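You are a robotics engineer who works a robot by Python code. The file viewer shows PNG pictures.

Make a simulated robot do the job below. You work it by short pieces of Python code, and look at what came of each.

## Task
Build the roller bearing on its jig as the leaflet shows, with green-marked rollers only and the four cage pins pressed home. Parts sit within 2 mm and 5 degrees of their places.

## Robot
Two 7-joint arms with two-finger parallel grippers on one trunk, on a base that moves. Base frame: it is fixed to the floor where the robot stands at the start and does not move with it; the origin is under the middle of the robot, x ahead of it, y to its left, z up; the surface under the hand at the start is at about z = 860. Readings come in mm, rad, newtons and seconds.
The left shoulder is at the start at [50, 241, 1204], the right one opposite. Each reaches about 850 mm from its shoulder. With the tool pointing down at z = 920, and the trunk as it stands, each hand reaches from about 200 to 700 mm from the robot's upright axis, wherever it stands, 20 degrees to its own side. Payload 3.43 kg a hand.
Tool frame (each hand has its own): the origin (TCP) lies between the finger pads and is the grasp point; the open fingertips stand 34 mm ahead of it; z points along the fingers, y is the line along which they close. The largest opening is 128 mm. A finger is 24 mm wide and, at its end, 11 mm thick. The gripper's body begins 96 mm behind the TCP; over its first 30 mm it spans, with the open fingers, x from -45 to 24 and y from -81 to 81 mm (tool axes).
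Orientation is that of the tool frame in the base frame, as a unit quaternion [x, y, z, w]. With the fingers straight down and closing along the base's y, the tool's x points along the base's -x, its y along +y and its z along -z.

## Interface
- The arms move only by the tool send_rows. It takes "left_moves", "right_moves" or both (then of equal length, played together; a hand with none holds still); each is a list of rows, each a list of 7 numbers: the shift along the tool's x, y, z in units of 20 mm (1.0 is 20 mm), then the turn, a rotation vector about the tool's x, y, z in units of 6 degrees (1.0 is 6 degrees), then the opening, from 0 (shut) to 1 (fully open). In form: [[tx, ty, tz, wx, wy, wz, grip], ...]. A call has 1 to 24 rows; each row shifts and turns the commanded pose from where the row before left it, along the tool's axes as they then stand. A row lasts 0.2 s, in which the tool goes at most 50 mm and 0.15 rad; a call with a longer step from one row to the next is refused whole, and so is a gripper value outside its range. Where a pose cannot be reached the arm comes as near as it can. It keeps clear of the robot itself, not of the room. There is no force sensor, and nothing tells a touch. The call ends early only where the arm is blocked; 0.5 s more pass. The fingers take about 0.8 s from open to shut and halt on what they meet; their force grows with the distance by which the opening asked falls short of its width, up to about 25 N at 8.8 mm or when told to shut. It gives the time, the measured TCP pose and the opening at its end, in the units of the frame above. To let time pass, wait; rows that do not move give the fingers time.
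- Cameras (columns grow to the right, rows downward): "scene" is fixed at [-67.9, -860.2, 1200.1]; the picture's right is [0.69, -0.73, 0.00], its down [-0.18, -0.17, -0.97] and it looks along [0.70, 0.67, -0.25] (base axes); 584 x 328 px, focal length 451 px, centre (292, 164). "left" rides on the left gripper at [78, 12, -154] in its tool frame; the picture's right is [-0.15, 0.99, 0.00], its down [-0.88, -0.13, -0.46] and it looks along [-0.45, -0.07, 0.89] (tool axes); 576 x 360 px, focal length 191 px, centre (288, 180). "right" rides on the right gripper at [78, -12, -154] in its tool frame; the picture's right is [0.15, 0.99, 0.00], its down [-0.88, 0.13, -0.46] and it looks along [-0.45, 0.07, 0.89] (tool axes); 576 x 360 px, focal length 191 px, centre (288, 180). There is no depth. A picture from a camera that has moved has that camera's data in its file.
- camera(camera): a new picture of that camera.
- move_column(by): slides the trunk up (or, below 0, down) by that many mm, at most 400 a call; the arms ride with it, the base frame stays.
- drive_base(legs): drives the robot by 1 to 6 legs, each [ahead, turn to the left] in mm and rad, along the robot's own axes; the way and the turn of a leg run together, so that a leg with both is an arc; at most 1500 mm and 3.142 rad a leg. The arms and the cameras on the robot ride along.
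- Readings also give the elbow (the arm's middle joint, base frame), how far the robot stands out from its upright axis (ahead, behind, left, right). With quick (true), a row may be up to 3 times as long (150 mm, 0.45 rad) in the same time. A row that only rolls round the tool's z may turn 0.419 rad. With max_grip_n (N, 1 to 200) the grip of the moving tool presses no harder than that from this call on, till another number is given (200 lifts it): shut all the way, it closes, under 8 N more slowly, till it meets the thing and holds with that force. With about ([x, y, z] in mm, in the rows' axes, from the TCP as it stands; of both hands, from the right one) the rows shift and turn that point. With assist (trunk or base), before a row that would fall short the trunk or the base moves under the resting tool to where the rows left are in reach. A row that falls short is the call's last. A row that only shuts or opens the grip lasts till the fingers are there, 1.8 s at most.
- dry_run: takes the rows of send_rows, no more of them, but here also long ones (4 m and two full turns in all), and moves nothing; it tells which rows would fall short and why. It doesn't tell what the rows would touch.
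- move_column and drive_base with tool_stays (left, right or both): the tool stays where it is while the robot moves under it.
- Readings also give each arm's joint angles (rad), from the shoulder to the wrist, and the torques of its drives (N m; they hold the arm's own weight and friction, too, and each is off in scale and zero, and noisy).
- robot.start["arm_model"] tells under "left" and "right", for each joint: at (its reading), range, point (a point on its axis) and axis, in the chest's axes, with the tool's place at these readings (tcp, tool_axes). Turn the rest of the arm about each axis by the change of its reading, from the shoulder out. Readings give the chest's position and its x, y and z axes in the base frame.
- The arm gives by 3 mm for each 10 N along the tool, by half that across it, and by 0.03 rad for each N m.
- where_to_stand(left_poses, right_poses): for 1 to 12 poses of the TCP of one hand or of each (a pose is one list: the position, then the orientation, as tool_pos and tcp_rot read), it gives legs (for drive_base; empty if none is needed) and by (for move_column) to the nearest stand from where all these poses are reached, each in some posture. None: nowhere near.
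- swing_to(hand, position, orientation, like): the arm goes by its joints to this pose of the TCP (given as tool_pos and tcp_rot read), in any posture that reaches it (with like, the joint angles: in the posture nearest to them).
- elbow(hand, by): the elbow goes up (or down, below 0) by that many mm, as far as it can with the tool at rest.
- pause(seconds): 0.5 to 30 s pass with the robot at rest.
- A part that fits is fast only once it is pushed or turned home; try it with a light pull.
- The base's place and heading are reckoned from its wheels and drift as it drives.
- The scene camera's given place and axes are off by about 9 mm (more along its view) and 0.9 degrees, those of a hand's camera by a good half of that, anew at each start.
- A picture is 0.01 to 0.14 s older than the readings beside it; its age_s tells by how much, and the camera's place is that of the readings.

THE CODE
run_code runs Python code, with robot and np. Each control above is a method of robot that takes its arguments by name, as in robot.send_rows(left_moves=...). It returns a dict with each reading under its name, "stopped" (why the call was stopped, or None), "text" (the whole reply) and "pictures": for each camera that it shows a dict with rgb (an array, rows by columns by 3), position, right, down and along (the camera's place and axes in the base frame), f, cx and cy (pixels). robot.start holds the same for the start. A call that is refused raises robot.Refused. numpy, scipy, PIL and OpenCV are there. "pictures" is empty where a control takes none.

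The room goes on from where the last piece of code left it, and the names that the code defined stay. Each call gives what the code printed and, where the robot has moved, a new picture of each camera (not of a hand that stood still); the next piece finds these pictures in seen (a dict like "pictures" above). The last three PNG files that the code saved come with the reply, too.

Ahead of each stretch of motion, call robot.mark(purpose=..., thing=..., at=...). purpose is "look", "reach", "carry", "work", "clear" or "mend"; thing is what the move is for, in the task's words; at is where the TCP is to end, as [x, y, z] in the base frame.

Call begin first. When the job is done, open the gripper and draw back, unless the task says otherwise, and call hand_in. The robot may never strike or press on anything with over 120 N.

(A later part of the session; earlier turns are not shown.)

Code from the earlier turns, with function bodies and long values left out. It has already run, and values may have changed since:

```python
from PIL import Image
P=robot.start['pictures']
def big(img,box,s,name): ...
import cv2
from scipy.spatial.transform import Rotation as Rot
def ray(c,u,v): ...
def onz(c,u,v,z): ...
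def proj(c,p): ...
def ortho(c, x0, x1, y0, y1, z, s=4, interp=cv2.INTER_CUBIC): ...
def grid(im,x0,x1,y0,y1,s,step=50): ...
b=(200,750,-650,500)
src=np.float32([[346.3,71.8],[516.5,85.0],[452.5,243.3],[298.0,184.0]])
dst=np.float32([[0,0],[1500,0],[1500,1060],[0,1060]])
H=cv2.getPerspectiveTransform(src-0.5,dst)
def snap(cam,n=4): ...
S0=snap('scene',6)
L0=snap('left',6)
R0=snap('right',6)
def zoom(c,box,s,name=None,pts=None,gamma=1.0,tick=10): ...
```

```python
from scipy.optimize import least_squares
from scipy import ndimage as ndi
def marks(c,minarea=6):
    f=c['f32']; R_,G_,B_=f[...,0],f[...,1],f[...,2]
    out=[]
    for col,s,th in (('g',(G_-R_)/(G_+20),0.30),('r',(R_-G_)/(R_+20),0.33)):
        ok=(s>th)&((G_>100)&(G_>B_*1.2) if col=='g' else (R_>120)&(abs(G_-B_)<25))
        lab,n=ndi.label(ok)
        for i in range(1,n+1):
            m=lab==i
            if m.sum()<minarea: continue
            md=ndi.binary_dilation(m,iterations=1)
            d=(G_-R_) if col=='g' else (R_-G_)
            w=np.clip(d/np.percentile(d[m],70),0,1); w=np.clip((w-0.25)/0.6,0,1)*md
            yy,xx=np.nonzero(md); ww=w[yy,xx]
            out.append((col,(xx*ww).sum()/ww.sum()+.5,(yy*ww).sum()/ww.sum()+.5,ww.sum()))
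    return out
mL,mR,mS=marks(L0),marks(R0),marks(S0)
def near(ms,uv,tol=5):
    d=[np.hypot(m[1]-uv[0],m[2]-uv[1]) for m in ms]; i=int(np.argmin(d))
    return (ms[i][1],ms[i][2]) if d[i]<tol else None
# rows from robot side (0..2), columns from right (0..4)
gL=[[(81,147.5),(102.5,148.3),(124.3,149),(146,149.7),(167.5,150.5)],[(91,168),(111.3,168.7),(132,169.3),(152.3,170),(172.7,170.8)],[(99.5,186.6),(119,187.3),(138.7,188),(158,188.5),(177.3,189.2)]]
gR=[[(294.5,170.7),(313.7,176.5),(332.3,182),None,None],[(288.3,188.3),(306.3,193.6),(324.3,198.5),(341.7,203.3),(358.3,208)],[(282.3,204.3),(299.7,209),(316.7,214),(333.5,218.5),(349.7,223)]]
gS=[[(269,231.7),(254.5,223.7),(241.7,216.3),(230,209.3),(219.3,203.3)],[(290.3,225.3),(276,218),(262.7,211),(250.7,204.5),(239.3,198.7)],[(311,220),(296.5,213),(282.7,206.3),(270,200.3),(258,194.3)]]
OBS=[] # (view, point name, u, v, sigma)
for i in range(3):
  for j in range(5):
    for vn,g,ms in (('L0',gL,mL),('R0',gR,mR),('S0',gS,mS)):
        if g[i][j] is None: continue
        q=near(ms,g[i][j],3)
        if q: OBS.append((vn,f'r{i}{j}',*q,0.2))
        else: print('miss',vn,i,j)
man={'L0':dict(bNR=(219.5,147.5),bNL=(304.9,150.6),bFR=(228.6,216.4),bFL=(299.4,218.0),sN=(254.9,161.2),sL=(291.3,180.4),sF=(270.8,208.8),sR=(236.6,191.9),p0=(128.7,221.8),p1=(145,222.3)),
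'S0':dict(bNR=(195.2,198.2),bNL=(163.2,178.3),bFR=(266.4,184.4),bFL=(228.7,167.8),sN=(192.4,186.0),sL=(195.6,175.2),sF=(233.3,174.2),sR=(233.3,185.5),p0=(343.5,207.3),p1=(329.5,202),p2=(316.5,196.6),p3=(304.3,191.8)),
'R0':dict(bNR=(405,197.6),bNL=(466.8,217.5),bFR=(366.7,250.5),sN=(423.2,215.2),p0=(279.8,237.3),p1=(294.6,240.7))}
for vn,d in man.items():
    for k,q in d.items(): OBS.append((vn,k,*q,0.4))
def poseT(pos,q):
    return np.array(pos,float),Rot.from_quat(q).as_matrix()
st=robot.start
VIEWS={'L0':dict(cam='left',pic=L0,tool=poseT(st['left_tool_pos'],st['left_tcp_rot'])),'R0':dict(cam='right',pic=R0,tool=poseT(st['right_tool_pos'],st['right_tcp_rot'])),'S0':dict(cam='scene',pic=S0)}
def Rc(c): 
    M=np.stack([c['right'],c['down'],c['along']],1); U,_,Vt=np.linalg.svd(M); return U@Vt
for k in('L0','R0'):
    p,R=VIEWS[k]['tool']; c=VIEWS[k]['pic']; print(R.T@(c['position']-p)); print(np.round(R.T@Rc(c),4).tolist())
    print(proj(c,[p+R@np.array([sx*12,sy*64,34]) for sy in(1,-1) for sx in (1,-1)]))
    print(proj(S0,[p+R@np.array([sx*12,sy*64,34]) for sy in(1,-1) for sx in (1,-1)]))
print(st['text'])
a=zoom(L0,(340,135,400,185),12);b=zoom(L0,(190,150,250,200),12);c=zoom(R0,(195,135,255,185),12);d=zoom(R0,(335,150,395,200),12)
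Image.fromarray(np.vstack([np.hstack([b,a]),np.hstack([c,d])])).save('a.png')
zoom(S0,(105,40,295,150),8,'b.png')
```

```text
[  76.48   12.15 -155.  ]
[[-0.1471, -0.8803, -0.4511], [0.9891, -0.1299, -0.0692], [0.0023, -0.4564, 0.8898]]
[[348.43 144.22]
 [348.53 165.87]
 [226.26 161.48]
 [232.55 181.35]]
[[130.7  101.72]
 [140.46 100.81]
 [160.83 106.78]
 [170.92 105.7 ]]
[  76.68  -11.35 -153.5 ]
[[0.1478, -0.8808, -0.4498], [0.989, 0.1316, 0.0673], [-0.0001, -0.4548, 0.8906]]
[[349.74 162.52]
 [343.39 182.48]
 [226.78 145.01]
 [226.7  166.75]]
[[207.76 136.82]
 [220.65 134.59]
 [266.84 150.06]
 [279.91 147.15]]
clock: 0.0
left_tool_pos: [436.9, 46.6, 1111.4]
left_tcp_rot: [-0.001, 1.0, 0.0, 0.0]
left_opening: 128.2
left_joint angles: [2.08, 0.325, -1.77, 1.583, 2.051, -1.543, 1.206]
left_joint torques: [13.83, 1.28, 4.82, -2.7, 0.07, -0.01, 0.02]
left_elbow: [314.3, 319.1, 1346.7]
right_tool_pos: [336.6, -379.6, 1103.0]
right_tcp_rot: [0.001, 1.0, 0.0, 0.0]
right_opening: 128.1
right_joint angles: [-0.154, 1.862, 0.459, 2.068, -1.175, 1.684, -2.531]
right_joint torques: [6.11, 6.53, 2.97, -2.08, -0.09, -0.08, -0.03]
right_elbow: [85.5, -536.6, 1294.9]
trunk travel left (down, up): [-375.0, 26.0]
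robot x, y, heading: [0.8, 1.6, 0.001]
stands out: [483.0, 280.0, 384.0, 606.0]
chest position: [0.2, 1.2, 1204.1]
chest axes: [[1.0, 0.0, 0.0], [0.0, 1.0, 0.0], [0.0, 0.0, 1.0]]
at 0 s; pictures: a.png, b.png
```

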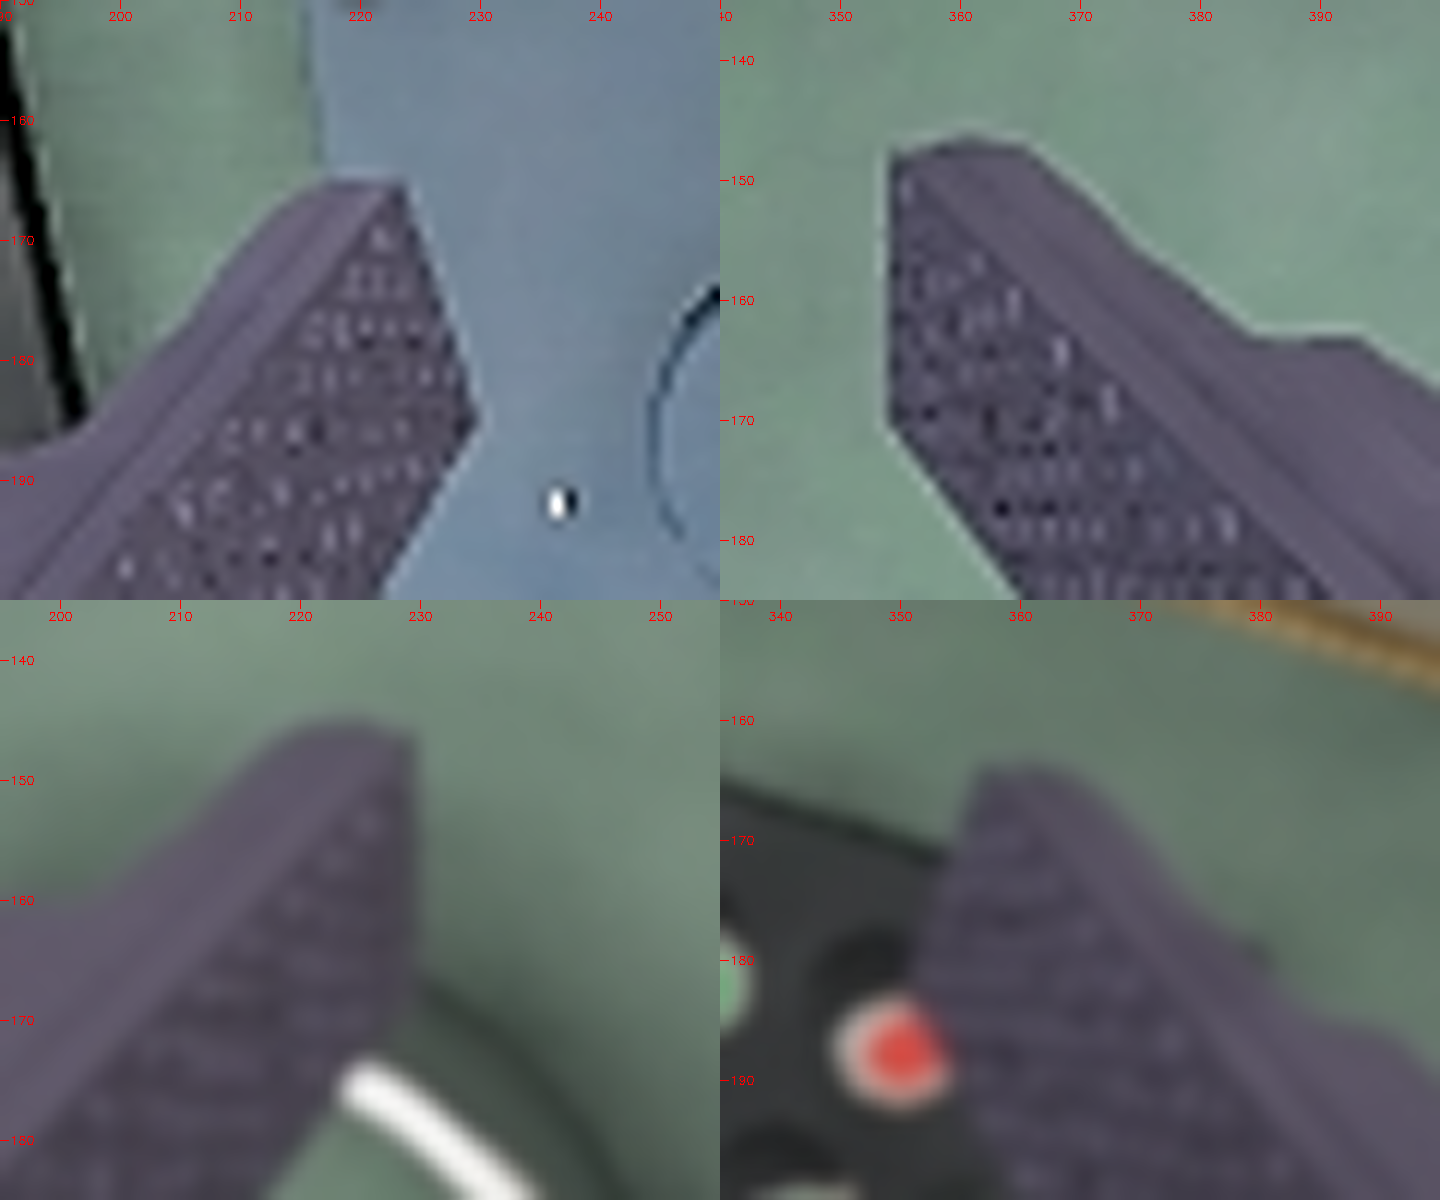

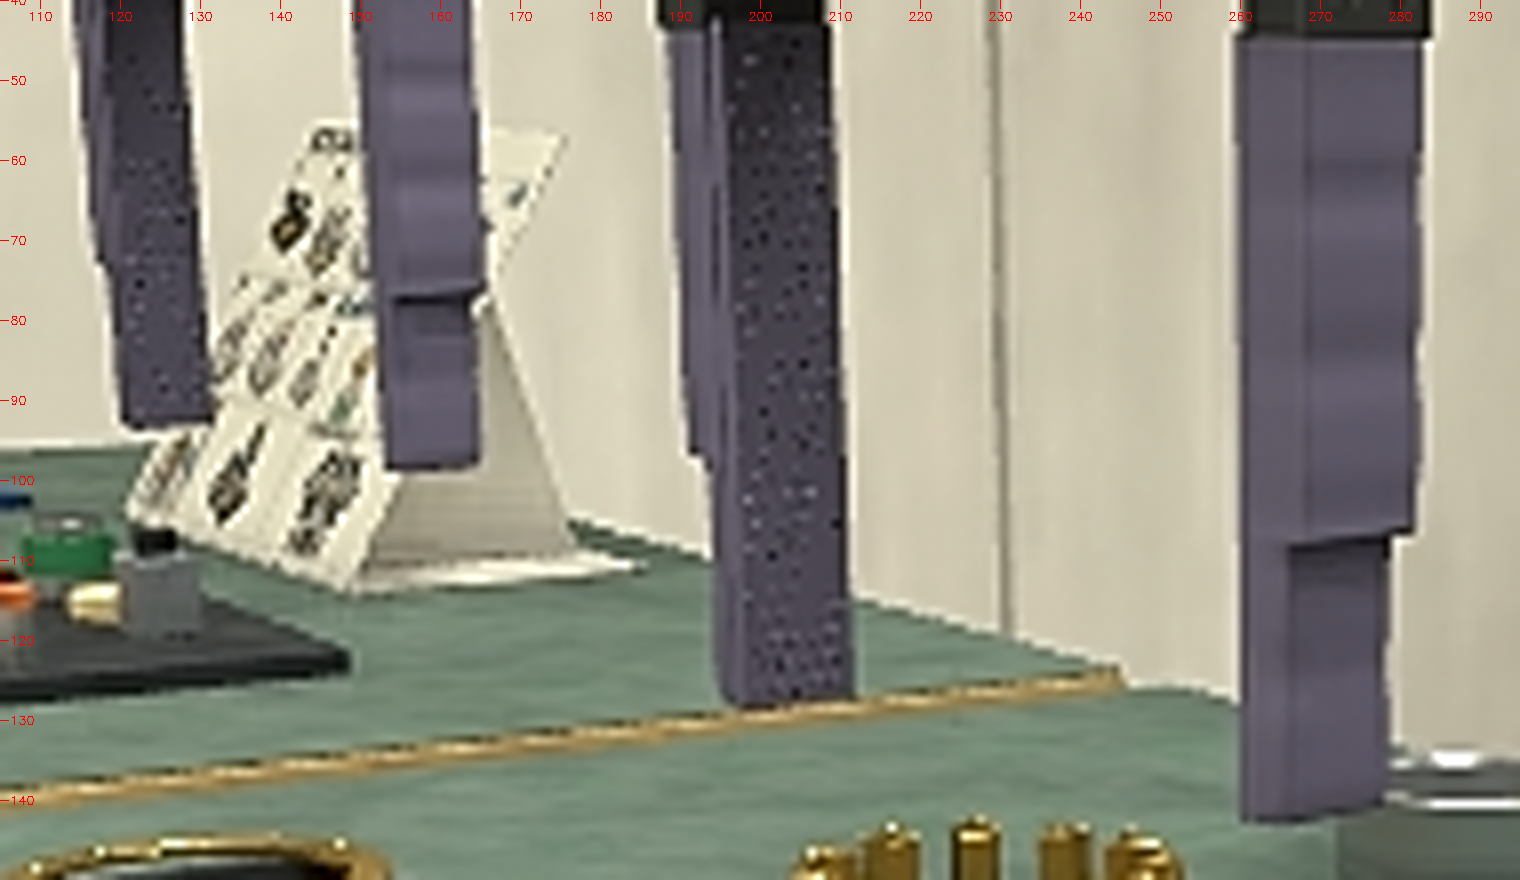

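```python
# nominal mounts in tool frame
def nominal(side):
    s=1 if side=='left' else -1
    al=np.array([-0.4505,-0.0682*s,0.8902]); ri=np.array([-0.1475*s,0.9891,0]); al/=np.linalg.norm(al); ri-=al*(ri@al); ri/=np.linalg.norm(ri)
    return np.array([78,12.*s,-154]),np.stack([ri,np.cross(al,ri),al],1)
NOM={s:nominal(s) for s in('left','right')}
FOBS=[('L0',(12,64,34),(354.1,147.8)),('L0',(-12,64,34),(354.1,170.4)),('L0',(12,-64,34),(223.6,165.3)),('L0',(-12,-64,34),(229.9,185.0)),
('R0',(12,-64,34),(229.7,146.0)),('R0',(-12,-64,34),(229.7,168.3)),('R0',(12,64,34),(356.7,164.0))]
SF=[('R0',(12,64,34),(197.6,128.7)),('R0',(-12,64,34),(211.8,127.0)),('R0',(12,-64,34),(260.2,142.4)),('L0',(12,64,34),(121.3,93.5)),('L0',(-12,64,34),(131.6,92.6)),('L0',(12,-64,34),(153.0,98.6))]
def pj(p,R,f,cx,cy,X):
    q=(np.asarray(X,float)-p)@R
    return np.stack([cx+f*q[...,0]/q[...,2],cy+f*q[...,1]/q[...,2]],-1)
names=sorted({o[1] for o in OBS if sum(1 for q in OBS if q[1]==o[1])>=2})
X0=np.array([onz(S0,*[o[2:4] for o in OBS if o[0]=='S0' and o[1]==n][0],890) for n in names])
def cams0(x):
    out={}
    for i,(k,s) in enumerate((('L0','left'),('R0','right'))):
        p,R=VIEWS[k]['tool']; d=x[6*i:6*i+6]; e=x[18+6*i:24+6*i]
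        p=p+e[:3]; R=Rot.from_rotvec(e[3:]).as_matrix()@R
        mp=NOM[s][0]+NOM[s][1]@d[:3]; mR=NOM[s][1]@Rot.from_rotvec(d[3:]).as_matrix()
        out[k]=(p+R@mp,R@mR,191.2,288,180); out[k+'t']=(p,R)
    d=x[12:18]; R=Rc(S0); out['S0']=(S0['position']+R@d[:3],R@Rot.from_rotvec(d[3:]).as_matrix(),450.6,292,164)
    return out
def res0(x):
    C=cams0(x); X=x[33:].reshape(-1,3); r=[]; fy,fz,fx=x[30:33]
    for vn,n,u,v,s in OBS:
        if n in names: r+=list((pj(*C[vn],X[names.index(n)])-(u,v))/s)
    def fp(t): return np.array([t[0]+np.sign(t[0])*fx,t[1]+np.sign(t[1])*fy,t[2]+fz])
    for vn,t,uv in FOBS:
        p,R=C[vn+'t']; r+=list((pj(*C[vn],p+R@fp(t))-uv)/0.3)
    for vn,t,uv in SF:
        p,R=C[vn+'t']; r+=list((pj(*C['S0'],p+R@fp(t))-uv)/0.4)
    zi=[X[i,2] for i,n in enumerate(names) if n[0]=='r']; r+=list((zi-np.mean(zi))/0.1)
    zi=[X[i,2] for i,n in enumerate(names) if n[0]=='b']; r+=list((zi-np.mean(zi))/0.2)
    r+=list(x[0:6]/[4,4,7,.009,.009,.009])+list(x[6:12]/[4,4,7,.009,.009,.009])+list(x[12:18]/[7,7,14,.016,.016,.016])
    r+=list(x[18:24]/[.7,.7,.7,.001,.001,.001])+list(x[24:30]/[.7,.7,.7,.001,.001,.001])+list(x[30:33]/[1.5,1.5,.5])
    return np.array(r)
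sol=least_squares(res0,np.r_[np.zeros(33),X0.ravel()],loss='soft_l1',x_scale='jac')
x=sol.x; print(sol.cost,len(sol.fun))
for i in range(5): print(x[6*i:6*i+3],np.degrees(x[6*i+3:6*i+6]))
print(x[30:33])
PT=dict(zip(names,x[33:].reshape(-1,3)))
for n in names: print(n,PT[n])
C0=cams0(x)
def mk(c,t):
    d=dict(c); d['position']=t[0]; d['right'],d['down'],d['along']=t[1].T; return d
S0c,L0c,R0c=mk(S0,C0['S0']),mk(L0,C0['L0']),mk(R0,C0['R0'])
print(np.round(sol.fun[:len(sol.fun)-52],1))
```

```text
23.664584812278257 216
[-1.92 -2.91  9.67] [-0.13  0.23 -0.54]
[-2.28 -0.49  4.67] [ 0.01 -0.71  0.17]
[ 4.42  5.09 27.06] [-0.24  0.33 -0.55]
[0.14 0.03 0.23] [ 0.01 -0.    0.01]
[-0.18 -0.02 -0.18] [-0.01  0.   -0.01]
[ 0.72 -0.93 -0.18]
bFL [662.66  42.52 877.13]
bFR [ 633.49 -130.02  877.13]
bNL [490.6   73.15 877.18]
bNR [459.82 -98.93 877.21]
p0 [ 607.92 -368.81  889.93]
p1 [ 614.29 -330.2   889.46]
r00 [ 419.52 -360.54  895.61]
r01 [ 426.75 -319.33  895.6 ]
r02 [ 433.78 -278.15  895.6 ]
r03 [ 440.98 -236.98  895.59]
r04 [ 448.03 -195.82  895.59]
r10 [ 462.72 -368.    895.6 ]
r11 [ 469.74 -326.77  895.59]
r12 [ 476.98 -285.66  895.58]
r13 [ 483.99 -244.35  895.61]
r14 [ 491.16 -203.23  895.6 ]
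r20 [ 505.64 -375.28  895.6 ]
r21 [ 512.59 -334.09  895.6 ]
r22 [ 519.88 -293.02  895.61]
r23 [ 527.13 -251.96  895.62]
r24 [ 534.22 -210.69  895.59]
sF [624.4  -22.27 879.73]
sL [555.32  36.23 879.23]
sN [498.77 -34.07 879.13]
sR [567.37 -91.5  879.48]
[-0.1  0.1  0.2  0.2 -0.1  0.5 -0.2  0.2  0.3  0.1 -0.1  0.5 -0.1 -0.   0.1  0.1  0.  -0.  -0.2  0.1 -0.1 -0.4 -0.1  0.1 -0.1 -0.1  0.   0.3 -0.3  0.1 -0.4
  0.2 -0.1  0.2 -0.2 -0.1 -0.2 -0.3 -0.2  0.1  0.  -0.1 -0.  -0.5  0.2  0.1 -0.1 -0.1 -0.   0.3  0.3  0.1 -0.4 -0.6 -0.  -0.8  0.  -0.5  0.1  0.2  0.2 -0.
  0.1 -0.2 -0.1  0.2 -0.   0.1  0.4  0.1  0.1 -1.1  0.4 -0.1  0.4  0.  -0.1 -0.5  0.2  0.2  0.1 -0.8 -0.2  0.1  0.3 -0.9  0.6 -0.7  0.1 -0.  -0.3 -0.3 -0.3
  0.3 -0.5 -0.1 -0.2  0.9 -0.2  0.7 -0.1  0.6 -0.2  0.  -0.  -0.6 -0.5  1.   0.2  0.5 -0.1 -0.9 -0.4 -0.9  0.3  2.  -0.9  0.4 -0.5  0.4 -0.4  0.3  0.1  0.2
  0.5 -0.2 -2.1  1.7  0.1  0.  -0.   0.4  1.3  0.9  0.4  0.1  0.3  0.1  0.8  0.2 -0.7 -0.8 -0.3 -1.   0.3  1.6 -0.1  1.3 -0.2 -0.5  0.4 -0.5  2.   0.1  0.1
 -0.7 -0.5  0.5  1.3 -0.1  0.6  0.3 -0.7  0.1]
at 0 s; pictures: none, as the robot has not moved
```

```python
def tri(obs):
    A=np.zeros((3,3));b=np.zeros(3)
    for c,(u,v) in obs:
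        d=ray(c,u,v);M=np.eye(3)-np.outer(d,d);A+=M;b+=M@c['position']
    p=np.linalg.solve(A,b); return p,[np.round(proj(c,p)-uv,1) for c,uv in obs]
print('jig NR top',tri([(S0c,(193.5,201.8)),(L0c,(214.2,141.8))]))
print('jig NR bot',tri([(S0c,(193.7,207.6)),(L0c,(215.3,140.0))]))
print('jig NL top',tri([(S0c,(157,179.3)),(L0c,(310.8,144.9))]))
print('tray NR top',tri([(S0c,(264.3,256.5)),(L0c,(72.8,131.0)),(R0c,(286.2,151))]))
print('leaflet BL',tri([(S0c,(297.8,184.5)),(L0c,(230,238))]),onz(S0c,297.8,184.5,862),onz(S0c,452.5,243.3,862))
for n,(u,v) in dict(innerL=(272.2,149.3),innerR=(304,149.3),innerN=(288,152.2),cageN=(229,164.8),tabNL=(71,144),tabFL=(250,126),t1=(300,327)).items(): print(n,onz(S0c,u,v,860))
print('edge',[onz(L0c,u,v,860) for u,v in((100,99.5),(300,108.3),(560,118.5))],onz(R0c,143.3,74,860))
print('leg feet',onz(L0c,177.5,93.5,0),onz(L0c,177.5,100,0),onz(L0c,380.5,101.5,0),onz(L0c,380.5,108,0),onz(R0c,252,90,0),onz(R0c,428,156,0))
for z in (100,150,200,250,300): print(z,onz(S0c,134,288.5,z),onz(S0c,124,279,z))
b=(400,1150,-100,550)
Image.fromarray(grid(ortho(S0c,*b,860,1.6),*b,1.6)).save('a.png')
b=(400,850,-200,550)
Image.fromarray(grid(ortho(L0c,*b,878,2),*b,2)).save('b.png')
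zoom(R0,(300,0,576,120),5,'c.png',tick=20)
```

```text
jig NR top (array([ 448.7 , -108.11,  874.97]), [array([-0.4,  0.2]), array([-0.1,  0.4])])
jig NR bot (array([ 447.79, -109.59,  863.17]), [array([-0.3,  0.1]), array([-0.1,  0.3])])
jig NL top (array([481.36,  86.26, 874.24]), [array([-0.1,  0. ]), array([-0. ,  0.1])])
tray NR top (array([ 388.39, -382.95,  870.99]), [array([0. , 0.1]), array([-0.1, -0.4]), array([-0. ,  0.4])])
leaflet BL (array([ 715.67, -153.04,  863.21]), [array([ 0.1, -0.1]), array([ 0. , -0.1])]) [ 717.62 -150.92  862.  ] [ 659.92 -562.69  862.  ]
innerL [940.43 165.28 860.  ]
innerR [1014.07   93.99  860.  ]
innerN [947.93 102.13 860.  ]
cageN [720.23 112.27 860.  ]
tabNL [516.4  683.69 860.  ]
tabFL [1170.59  531.65  860.  ]
t1 [ 306.13 -532.24  860.  ]
edge [array([ 341.82, -305.26,  860.  ]), array([409.56,  72.59, 860.  ]), array([498.85, 583.87, 860.  ])] [ 283.81 -657.64  860.  ]
leg feet [ 333.38 -610.64    0.  ] [ 367.81 -624.99    0.  ] [543.77 598.22   0.  ] [581.86 601.34   0.  ] [ 332.25 -610.48    0.  ] [576.57 610.03   0.  ]
100 [808.85 934.54 100.  ] [ 818.32 1047.99  100.  ]
150 [769.54 852.72 150.  ] [778.57 960.96 150.  ]
200 [730.23 770.91 200.  ] [738.83 873.93 200.  ]
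250 [690.91 689.09 250.  ] [699.08 786.9  250.  ]
300 [651.6  607.27 300.  ] [659.34 699.88 300.  ]
at 0 s; pictures: a.png, b.png, c.png
```

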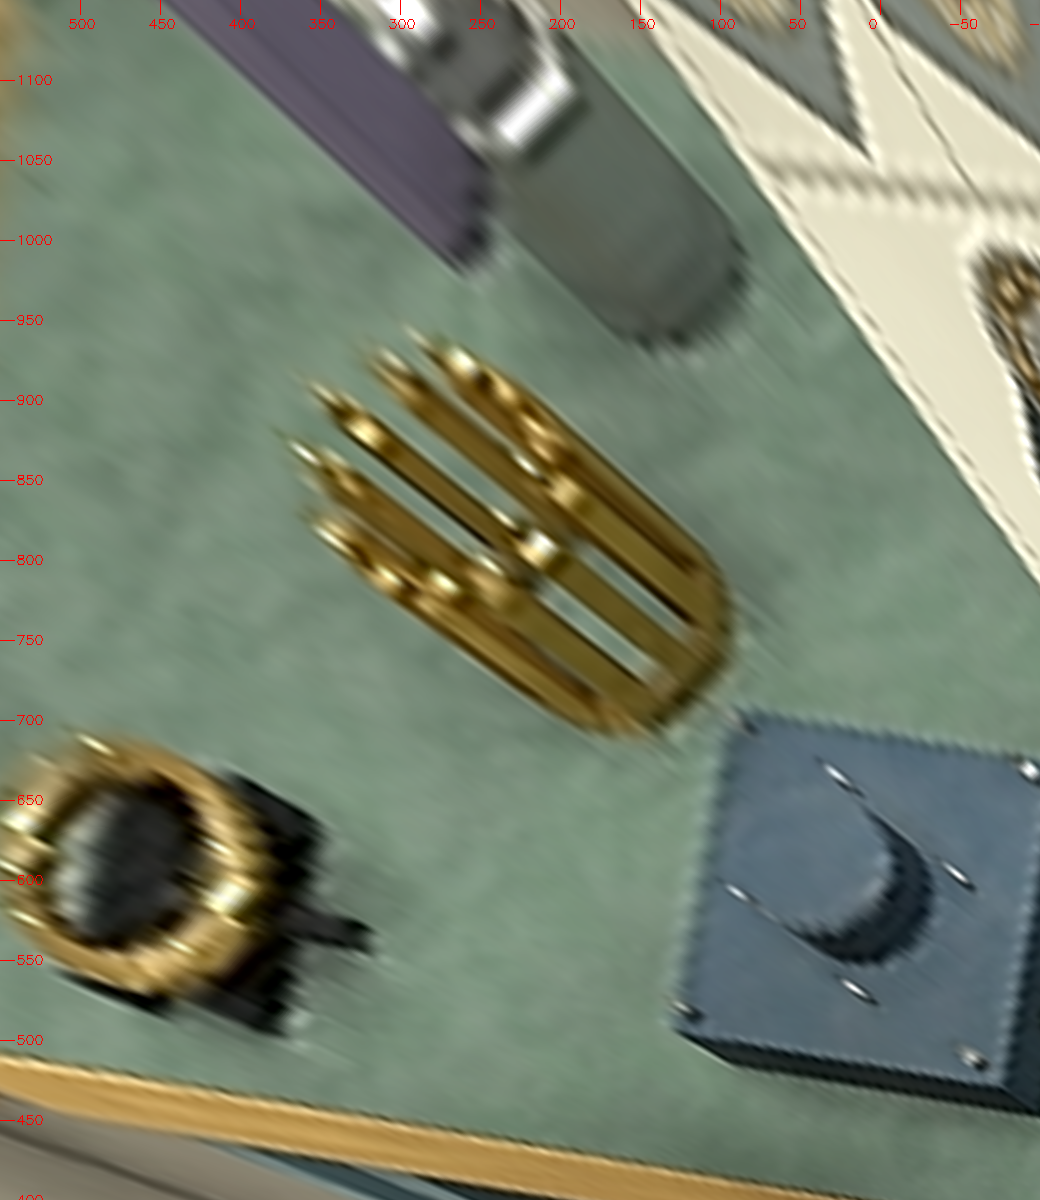

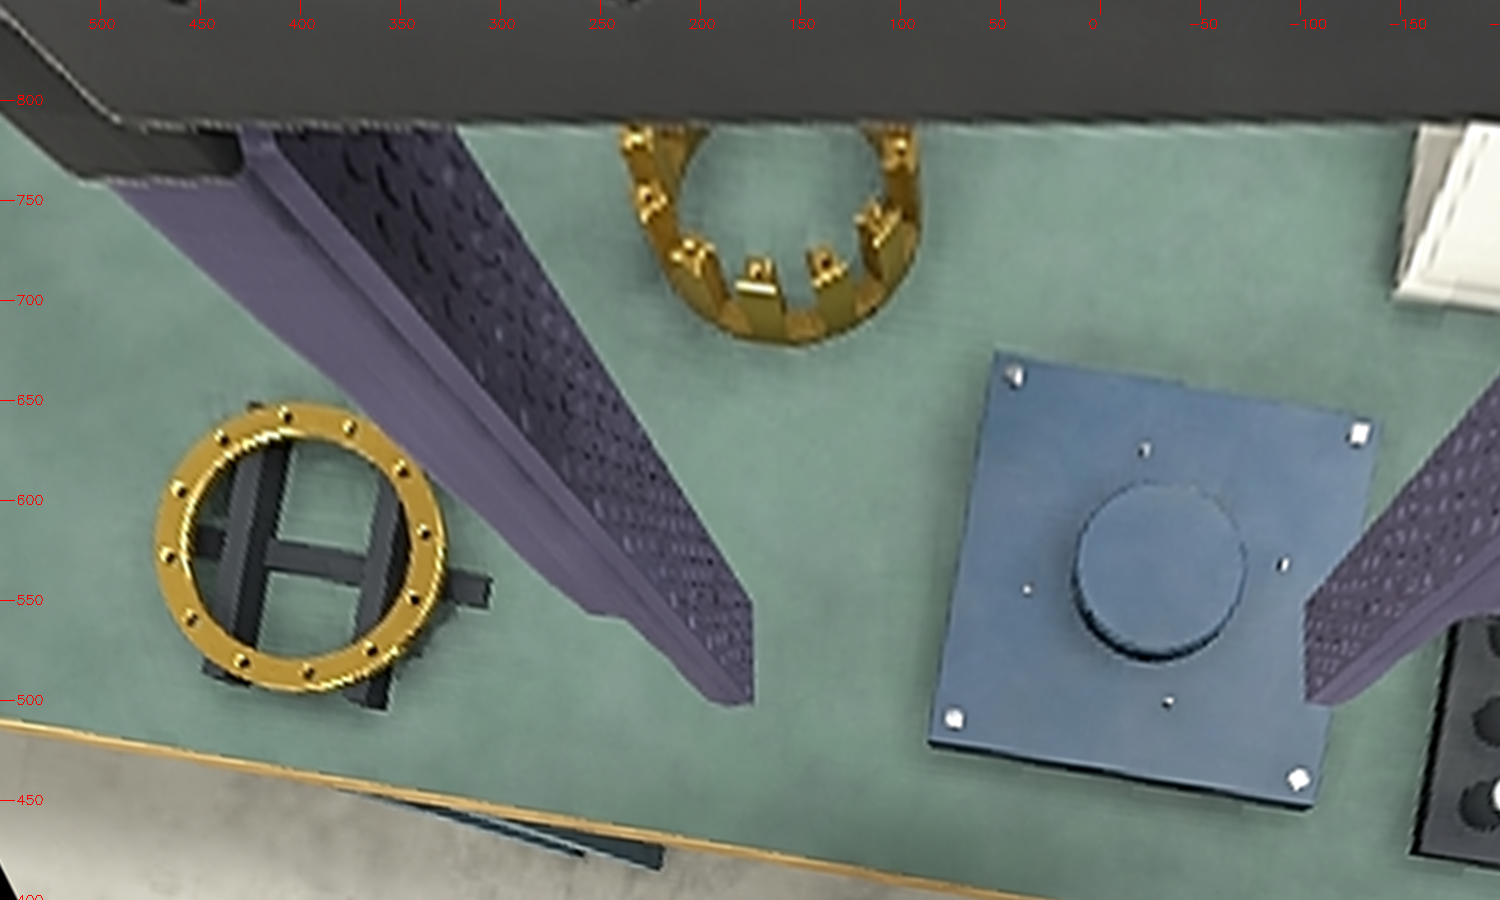

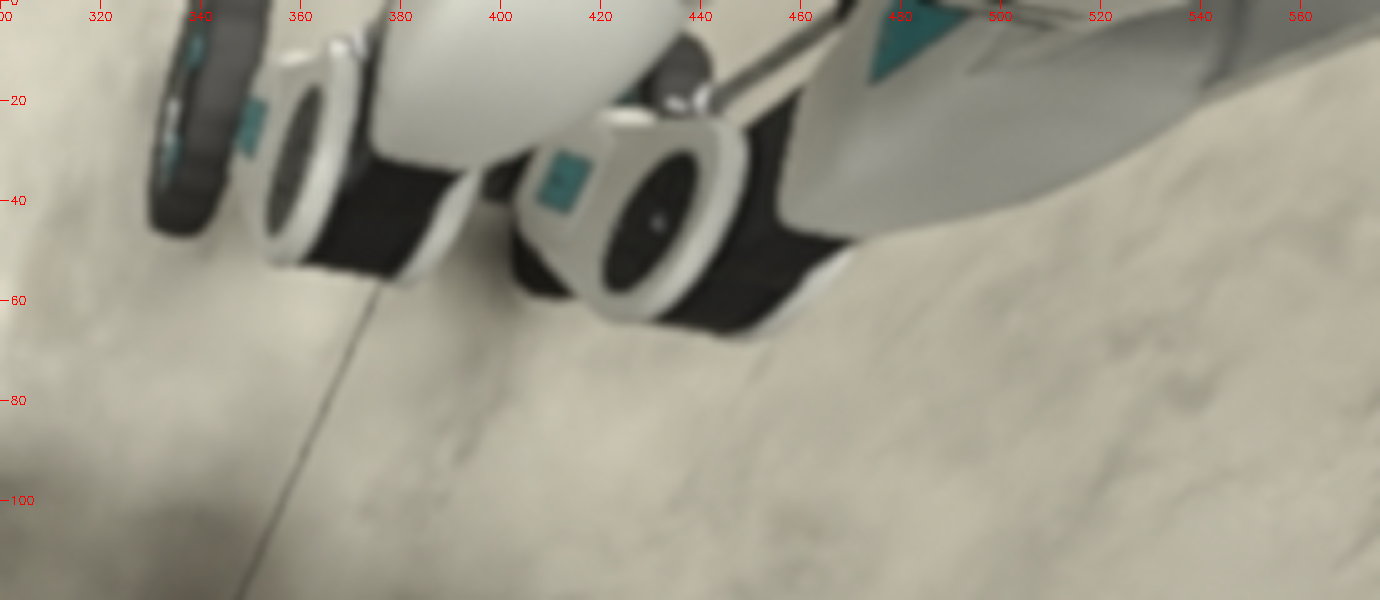

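```python
AM=robot.start['arm_model']
def fk(side,q,full=False):
    m=AM[side]; R=np.eye(3); t=np.zeros(3); pts=[]
    for i in range(7):
        a=np.array(m['axis'][i]);a/=np.linalg.norm(a);p=np.array(m['point'][i])
        pts.append(R@p+t)
        Ri=Rot.from_rotvec(a*(q[i]-m['at'][i])).as_matrix()
        t=t+R@(p-Ri@p); R=R@Ri
    T=np.array(m['tool_axes']).T; U,_,Vt=np.linalg.svd(T);T=U@Vt
    if full: return R@np.array(m['tcp'])+t,R@T,pts
    return R@np.array(m['tcp'])+t,R@T
def Rz(d): return Rot.from_euler('z',d,degrees=True).as_matrix()
RD=np.diag([-1.,1,-1])
def Rtool(yaw,pitch=0,roll=0):
    # yaw about base z; pitch>0 leans the fingers forward; roll about tool x
    return Rz(yaw)@Rot.from_euler('y',-pitch,degrees=True).as_matrix()@RD@Rot.from_euler('x',roll,degrees=True).as_matrix()
def ik(side,p,R,q0,base=(0,0,0),cz=1204):
    Rb=Rz(base[2]); pc=Rb.T@(np.array(p,float)-[base[0],base[1],cz]); Rc_=Rb.T@R
    lo,hi=np.array(AM[side]['range']).T
    def r(q):
        a,b=fk(side,q); return np.r_[a-pc,200*Rot.from_matrix(b.T@Rc_).as_rotvec(),0.3*(q-q0)]
    s=least_squares(r,np.clip(q0,lo+.051,hi-.051),bounds=(lo+.05,hi-.05))
    return s.x,np.linalg.norm(s.fun[:6])
qL=np.array(AM['left']['at']);qR=np.array(AM['right']['at'])
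for s,q in(('left',qL),('right',qR)):
    a,b,pts=fk(s,np.array([0,0,0,0.035,0,0,0]),True); print(s,np.linalg.norm(pts[5]-pts[1]),a)
for d in (150,185):
    base=(d,-d*0.087,-10); print('base',base)
    for n,p,R in [('cage',(758,224,900),Rtool(0)),('jig',(562,36,915),Rtool(5)),('cover',(575,460,900),Rtool(0))]+[(f'inner{t}',(980,133,915),Rtool(-5,t)) for t in(20,30,40,50)]+[(f'jig{t}',(562,-28,930),Rtool(-30,t)) for t in(30,45)]:
        q,e=ik('left',p,R,qL,base); print('L',n,q,round(e,1))
    for n,p,R in [('r00',(420,-360,915),Rtool(-10)),('r04',(448,-196,915),Rtool(-10)),('outer',(500,-440,915),Rtool(-10))]+[(f'jig{t}',(562,-28,930),Rtool(t)) for t in(-100,-70,-10,50,80,110)]:
        q,e=ik('right',p,R,qR,base); print('R',n,q,round(e,1))
zoom(L0,(180,0,350,60),8,'a.png',tick=20); zoom(S0,(0,0,100,328),4,'b.png',tick=20)
for v in (70,120,150,180,200):
    d=ray(S0c,6,v); print(v,S0c['position']+d*(-50-S0c['position'][1])/d[1])
```

```text
left 610.5589377990942 [  68.48  241.24 -846.33]
right 610.6809390912831 [  68.65 -241.   -846.45]
base (150, -13.049999999999999, -10)
L cage [ 1.7   0.75 -2.03  1.23  1.79 -1.25  0.6 ] 0.0
L jig [ 1.82  0.55 -2.03  1.97  1.64 -1.19  1.62] 0.0
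L cover [ 1.79  1.66 -1.99  1.76  1.51 -1.38  0.28] 0.0
L inner20 [ 1.44  0.12 -1.45  0.13  1.4  -0.97  0.11] 38.5
L inner30 [ 1.42  0.12 -1.43  0.13  1.36 -0.86  0.12] 14.8
L inner40 [ 1.49  0.27 -2.02  0.49  1.67 -0.63  0.44] 0.0
L inner50 [ 1.54  0.38 -2.14  0.78  1.19 -0.44  1.01] 0.0
L jig30 [ 1.69  0.53 -1.96  2.27  0.89 -1.21  1.58] 0.0
L jig45 [ 1.56  0.56 -2.03  2.39  0.41 -1.34  1.77] 0.0
R r00 [-0.81  2.07  0.48  2.3  -1.57  1.06 -2.11] 0.0
R r04 [-1.1   2.52  0.88  2.29 -1.53  0.97 -1.62] 17.8
R outer [-0.89  2.14  0.51  1.88 -1.35  1.04 -2.51] 0.0
R jig-100 [-1.1   2.52  1.    2.16 -1.44  0.7  -0.15] 145.5
R jig-70 [-1.1   2.52  1.    2.16 -1.44  0.7  -0.68] 145.5
R jig-10 [-1.1   2.52  1.    2.16 -1.44  0.7  -1.72] 145.5
R jig50 [-1.1   2.52  1.    2.16 -1.44  0.7  -2.77] 145.5
R jig80 [-1.1   2.52  0.99  2.26 -1.72  0.68 -2.95] 149.7
R jig110 [-1.1   2.52  0.85  2.37 -2.25  0.56 -2.95] 168.7
base (185, -16.095, -10)
L cage [ 1.75  0.85 -2.07  1.43  1.75 -1.23  0.7 ] 0.0
L jig [ 1.82  0.57 -2.02  2.09  1.6  -1.19  1.73] 0.0
L cover [ 1.75  1.78 -1.94  1.87  1.48 -1.4   0.28] 0.0
L inner20 [ 1.45  0.12 -1.49  0.13  1.45 -1.06  0.11] 13.8
L inner30 [ 1.54  0.31 -1.99  0.57  1.72 -0.83  0.41] 0.0
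L inner40 [ 1.6   0.44 -2.11  0.9   1.41 -0.61  0.81] 0.0
L inner50 [ 1.54  0.53 -2.03  1.07  0.87 -0.56  1.24] 0.0
L jig30 [ 1.68  0.5  -1.96  2.37  0.85 -1.29  1.69] 0.0
L jig45 [ 1.88  0.26 -2.33  2.46  0.44 -1.3   2.22] 3.5
R r00 [-0.74  1.95  0.41  2.42 -1.65  1.12 -2.06] 0.0
R r04 [-1.1   2.52  0.88  2.39 -1.59  0.98 -1.5 ] 14.4
R outer [-0.8   2.03  0.44  2.02 -1.44  1.07 -2.45] 0.0
R jig-100 [-1.1   2.52  1.01  2.23 -1.46  0.71 -0.08] 137.9
R jig-70 [-1.1   2.52  1.01  2.23 -1.46  0.71 -0.61] 137.8
R jig-10 [-1.1   2.52  1.01  2.23 -1.46  0.71 -1.65] 137.8
R jig50 [-1.1   2.52  1.01  2.23 -1.46  0.71 -2.7 ] 137.8
R jig80 [-1.1   2.52  1.01  2.31 -1.68  0.7  -2.95] 140.7
R jig110 [-1.1   2.52  0.88  2.43 -2.2   0.6  -2.95] 159.4
70 [ 164.68  -50.   1145.13]
120 [ 154.49  -50.   1069.49]
150 [ 148.19  -50.   1022.79]
180 [141.76 -50.   975.07]
200 [137.39 -50.   942.66]
at 0 s; pictures: a.png, b.png
```

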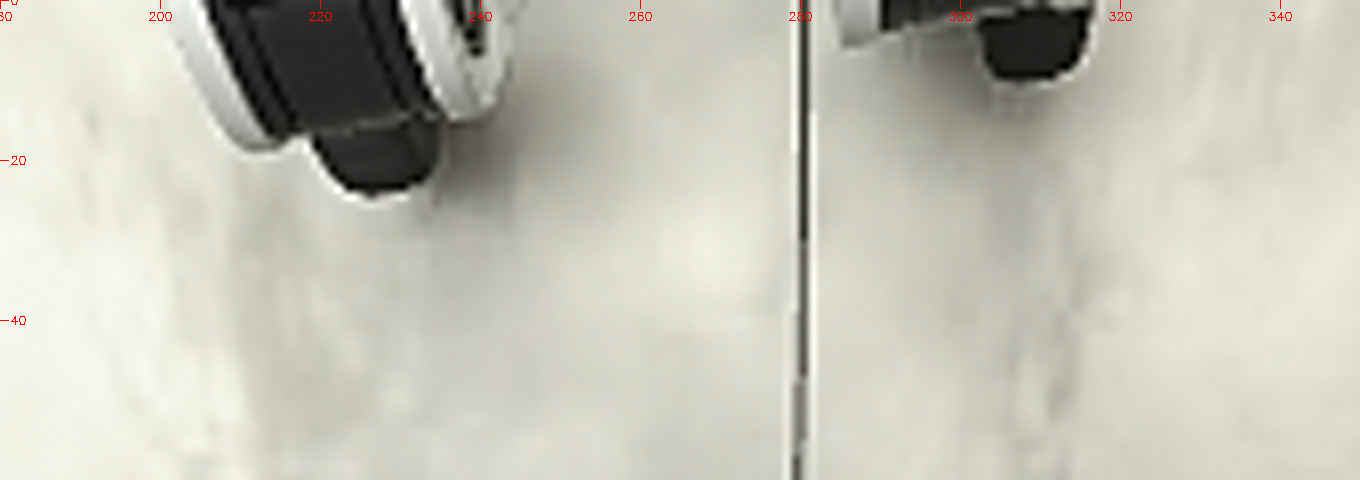

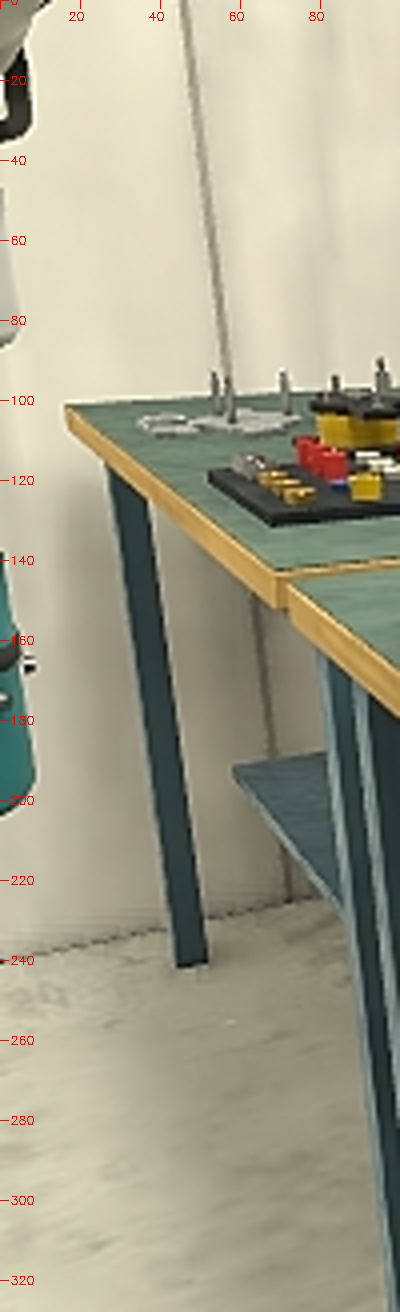

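```python
rng=np.random.default_rng(0)
base=(170,-15,-10)
lo,hi=np.array(AM['right']['range']).T
def allik(side,p,R,base,n=25,cz=1204):
    out=[]
    for i in range(n):
        q,e=ik(side,p,R,rng.uniform(lo,hi),base,cz)
        if e<1:
            el=fk(side,q,True)[2][3]; out.append((q,el))
    out.sort(key=lambda o:o[0][0]); return out
for n,p,R in [('r00',(420,-360,915),Rtool(-10)),('r04',(448,-196,915),Rtool(-10)),('jig',(562,-28,915),Rtool(-10))]:
    print(n)
    for q,el in allik('right',p,R,base,14): print('  ',q,el)
class Arm: pass
CMD={'left':[np.array([438.0,47.0,1112.1]),RD.copy()],'right':[np.array([337.2,-379.6,1103.0]),RD.copy()]}
def rows_from(p0,R0,poses):
    rows=[];p,R=p0,R0
    for p1,R1,g in poses:
        rows.append([float(v) for v in np.r_[R.T@(np.asarray(p1)-p)/20,Rot.from_matrix(R.T@R1).as_rotvec()/np.radians(6),g]]); p,R=np.asarray(p1,float),R1
    return rows
Rb=Rz(-10); tb=np.array([170,-15,0])
tg=[(Rb.T@(np.array(p)-tb),Rb.T@R,1) for p,R in [((420,-360,1000),Rtool(-10)),((420,-360,915),Rtool(-10)),((448,-196,960),Rtool(-10)),((562,-28,960),Rtool(-10)),((562,-28,915),Rtool(50))]]
print(robot.dry_run(right_moves=rows_from(*CMD['right'],tg))['text'])
```

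```text
r00
   [-0.59  2.4   0.1   2.37  1.69 -0.67  1.04] [ 193.74 -449.45  180.18]
   [-0.58  2.52  0.04  2.37 -1.38  0.55 -2.13] [ 203.84 -422.07  200.3 ]
   [ 0.26  1.01 -0.29  2.37  1.18 -1.96  0.88] [ 112.47 -500.6  -159.03]
   [ 0.29  1.06 -0.34  2.37 -1.93  1.91 -2.24] [ 113.67 -508.03 -145.71]
   [ 0.3   1.07 -0.35  2.37  1.21 -1.9   0.9 ] [ 113.85 -509.22 -143.42]
   [ 0.87  1.33 -1.03  2.37  1.35 -1.58  1.  ] [ 126.66 -537.71  -51.76]
   [ 0.92  1.33 -1.09  2.37 -1.78  1.57 -2.14] [ 127.45 -538.18  -47.72]
r04
   [ 0.88  0.62 -1.08  2.31  1.18 -1.96  1.47] [ 258.69 -407.58 -158.95]
   [ 0.88  0.62 -1.08  2.31  1.18 -1.96  1.47] [ 258.69 -407.58 -158.95]
   [ 0.88  0.62 -1.08  2.31  1.18 -1.96  1.47] [ 258.7  -407.58 -158.94]
   [ 1.17  0.7  -1.37  2.31 -1.84  1.72 -1.59] [ 280.74 -426.92  -93.59]
jig
   [ 1.02 -0.01 -1.14  1.6   0.98 -1.96  1.38] [ 317.88 -218.48 -155.76]
   [ 1.37  0.07 -1.52  1.6   1.37 -1.61  1.52] [ 354.48 -243.45  -61.78]
   [ 1.5   0.07 -1.66  1.6   1.5  -1.48  1.54] [ 359.81 -242.66  -23.37]
   [ 1.61  0.05 -1.78  1.6   1.61 -1.36  1.54] [ 360.54 -237.68    9.14]
   [ 1.75  0.01 -1.92  1.6  -1.4   1.22 -1.61] [ 356.76 -226.53   47.11]
   [ 1.75  0.01 -1.93  1.6  -1.39  1.21 -1.61] [ 356.53 -226.04   48.4 ]
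right hand would fall short: row 4, 5 (row 4: joint 1, 2 at its end (1 is at the shoulder); short by 185.0 mm and 0.0 rad; another posture of the arm reaches the last pose; with assist the robot looks for a place from which the rows are in reach)
at 0 s; pictures: scene
```

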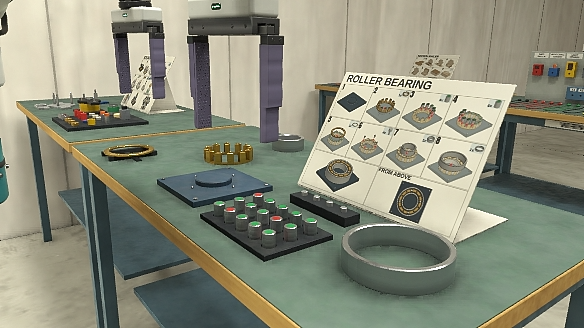

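```python
def show(r,keys=('left','right')):
    print('t',r.get('clock'),'stopped',r['stopped'],'base',r.get('robot x, y, heading'),'chest',r.get('chest position'))
    for s in keys:
        R=Rot.from_quat(r[s+'_tcp_rot']).as_matrix()
        print(s,r[s+'_tool_pos'],'yaw %.2f'%np.degrees(np.arctan2(-R[0,1],R[1,1])),'z-axis',np.round(R[:,2],3).tolist(),'open',r[s+'_opening'],'q',r[s+'_joint angles'],'tau',r[s+'_joint torques'])
robot.mark(purpose='reach',thing='cage',at=[588,-43,1111])
r=robot.drive_base(legs=[[160,-0.174]]); LAST=r
print(r['text'])
L1=snap('left',3);R1=snap('right',3);S1=snap('scene',3)
zoom(L1,(150,60,560,270),4,'a.png',tick=20)
```

```text
clock: 1.7
left_tool_pos: [599.3, -41.8, 1111.8]
left_tcp_rot: [0.085, 0.996, 0.0, 0.0]
left_opening: 128.2
left_joint angles: [2.08, 0.323, -1.77, 1.583, 2.051, -1.545, 1.204]
left_joint torques: [14.11, 1.47, 5.0, -2.68, 0.08, -0.03, -0.03]
left_elbow: [523.1, 249.3, 1347.4]
right_tool_pos: [425.9, -445.4, 1103.3]
right_tcp_rot: [0.086, 0.996, 0.0, 0.0]
right_opening: 128.1
right_joint angles: [-0.154, 1.862, 0.459, 2.068, -1.175, 1.684, -2.531]
right_joint torques: [5.7, 6.9, 3.24, -2.39, -0.05, -0.12, -0.07]
right_elbow: [149.5, -554.9, 1296.9]
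trunk travel left (down, up): [-375.0, 26.0]
robot x, y, heading: [158.7, -12.0, -0.17]
stands out: [484.0, 280.0, 384.0, 606.0]
chest position: [158.5, -13.1, 1204.1]
chest axes: [[0.9854, -0.1705, -0.0005], [0.1705, 0.9854, 0.0], [0.0005, -0.0001, 1.0]]
at 2 s; pictures: scene, right, left, a.png
```

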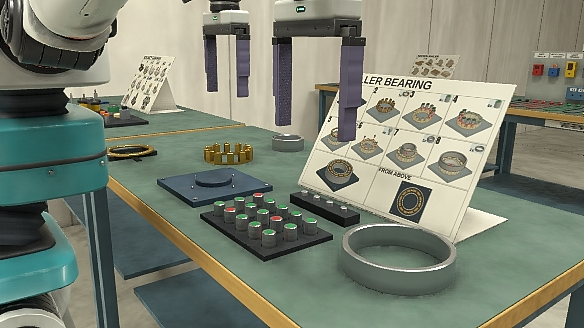

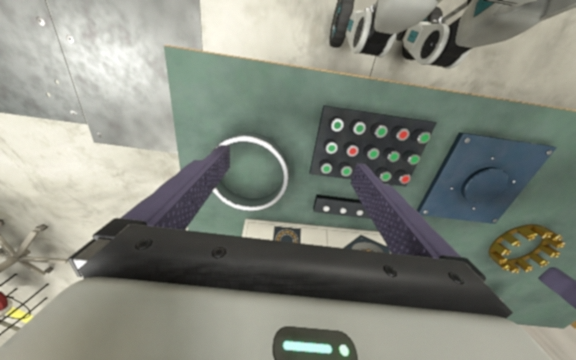

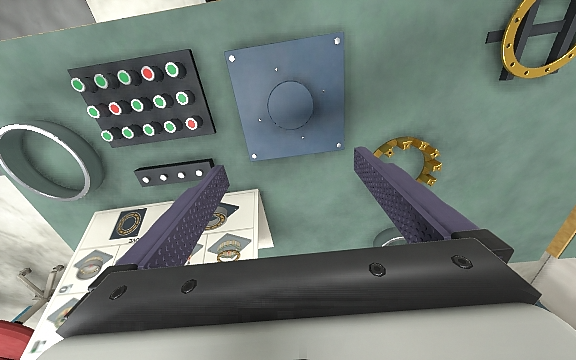

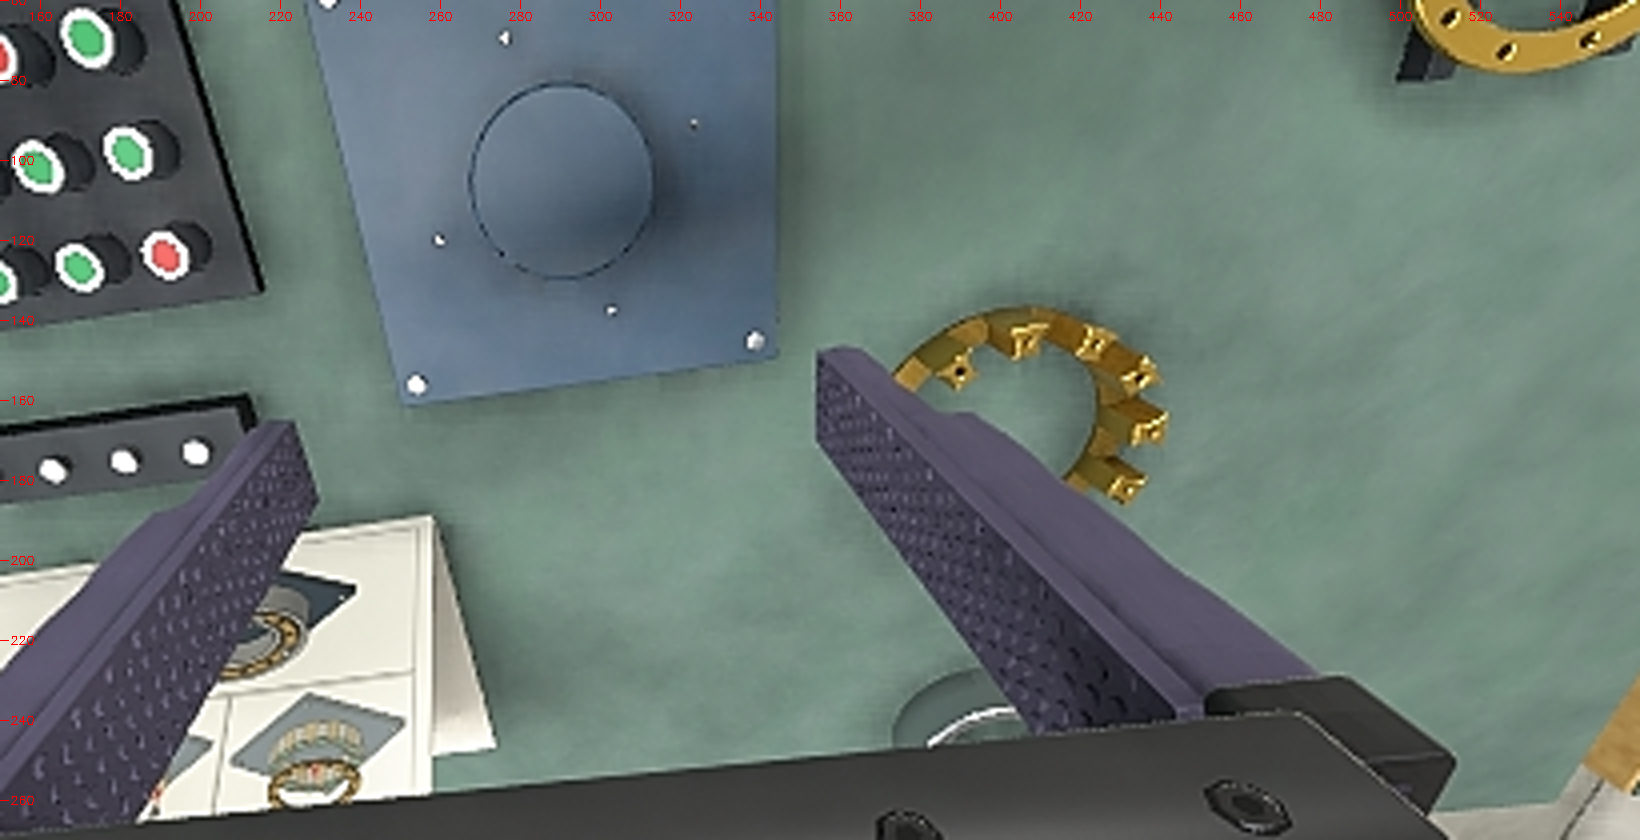

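```python
def toolpose(side,r,c=None):
    p=np.array(r[side+'_tool_pos']);R=Rot.from_quat(r[side+'_tcp_rot']).as_matrix()
    if c is None: return p,R
    R2=Rc(c)@NOM[side][1].T; p2=c['position']-R2@NOM[side][0]
    return p,R,p2,R2
for s,r_,c in(('left',st,L0),('left',LAST,L1),('right',st,R0),('right',LAST,R1)):
    p,R,p2,R2=toolpose(s,r_,c); a,b=fk(s,r_[s+'_joint angles']); Cc=np.array(r_['chest axes']).T
    print(s,p,p2,np.array(r_['chest position'])+Cc@a,np.degrees(Rot.from_matrix(R2@R.T).as_rotvec()),np.degrees(Rot.from_matrix(Cc@b@R.T).as_rotvec()))
print(seen['left']['position'],L1['position'])
zoom(L1,(355,125,455,195),14,'a.png'); zoom(R1,(300,95,576,285),6,'b.png'); zoom(L1,(55,20,355,200),5,'c.png')
```

```text
left [ 436.9   46.6 1111.4] [ 438.53   46.59 1112.47] [ 438.72   48.62 1112.34] [-0.09 -0.04  0.05] [-0.11 -0.03  0.07]
left [ 599.3  -41.8 1111.8] [ 600.49  -42.31 1112.17] [ 598.13  -41.19 1111.93] [-0.02 -0.05  0.06] [ 0.06  0.03 -0.09]
right [ 336.6 -379.6 1103. ] [ 337.8  -379.11 1102.43] [ 337.13 -379.59 1103.07] [-0.05  0.05 -0.01] [-0.06  0.01  0.04]
right [ 425.9 -445.4 1103.3] [ 425.32 -445.18 1103.51] [ 425.54 -445.77 1102.9 ] [ 0.05  0.07 -0.04] [-0.05  0.05 -0.02]
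[ 525.5  -17.3 1266.1] [ 525.5  -17.3 1266.1]
at 2 s; pictures: a.png, b.png, c.png
```

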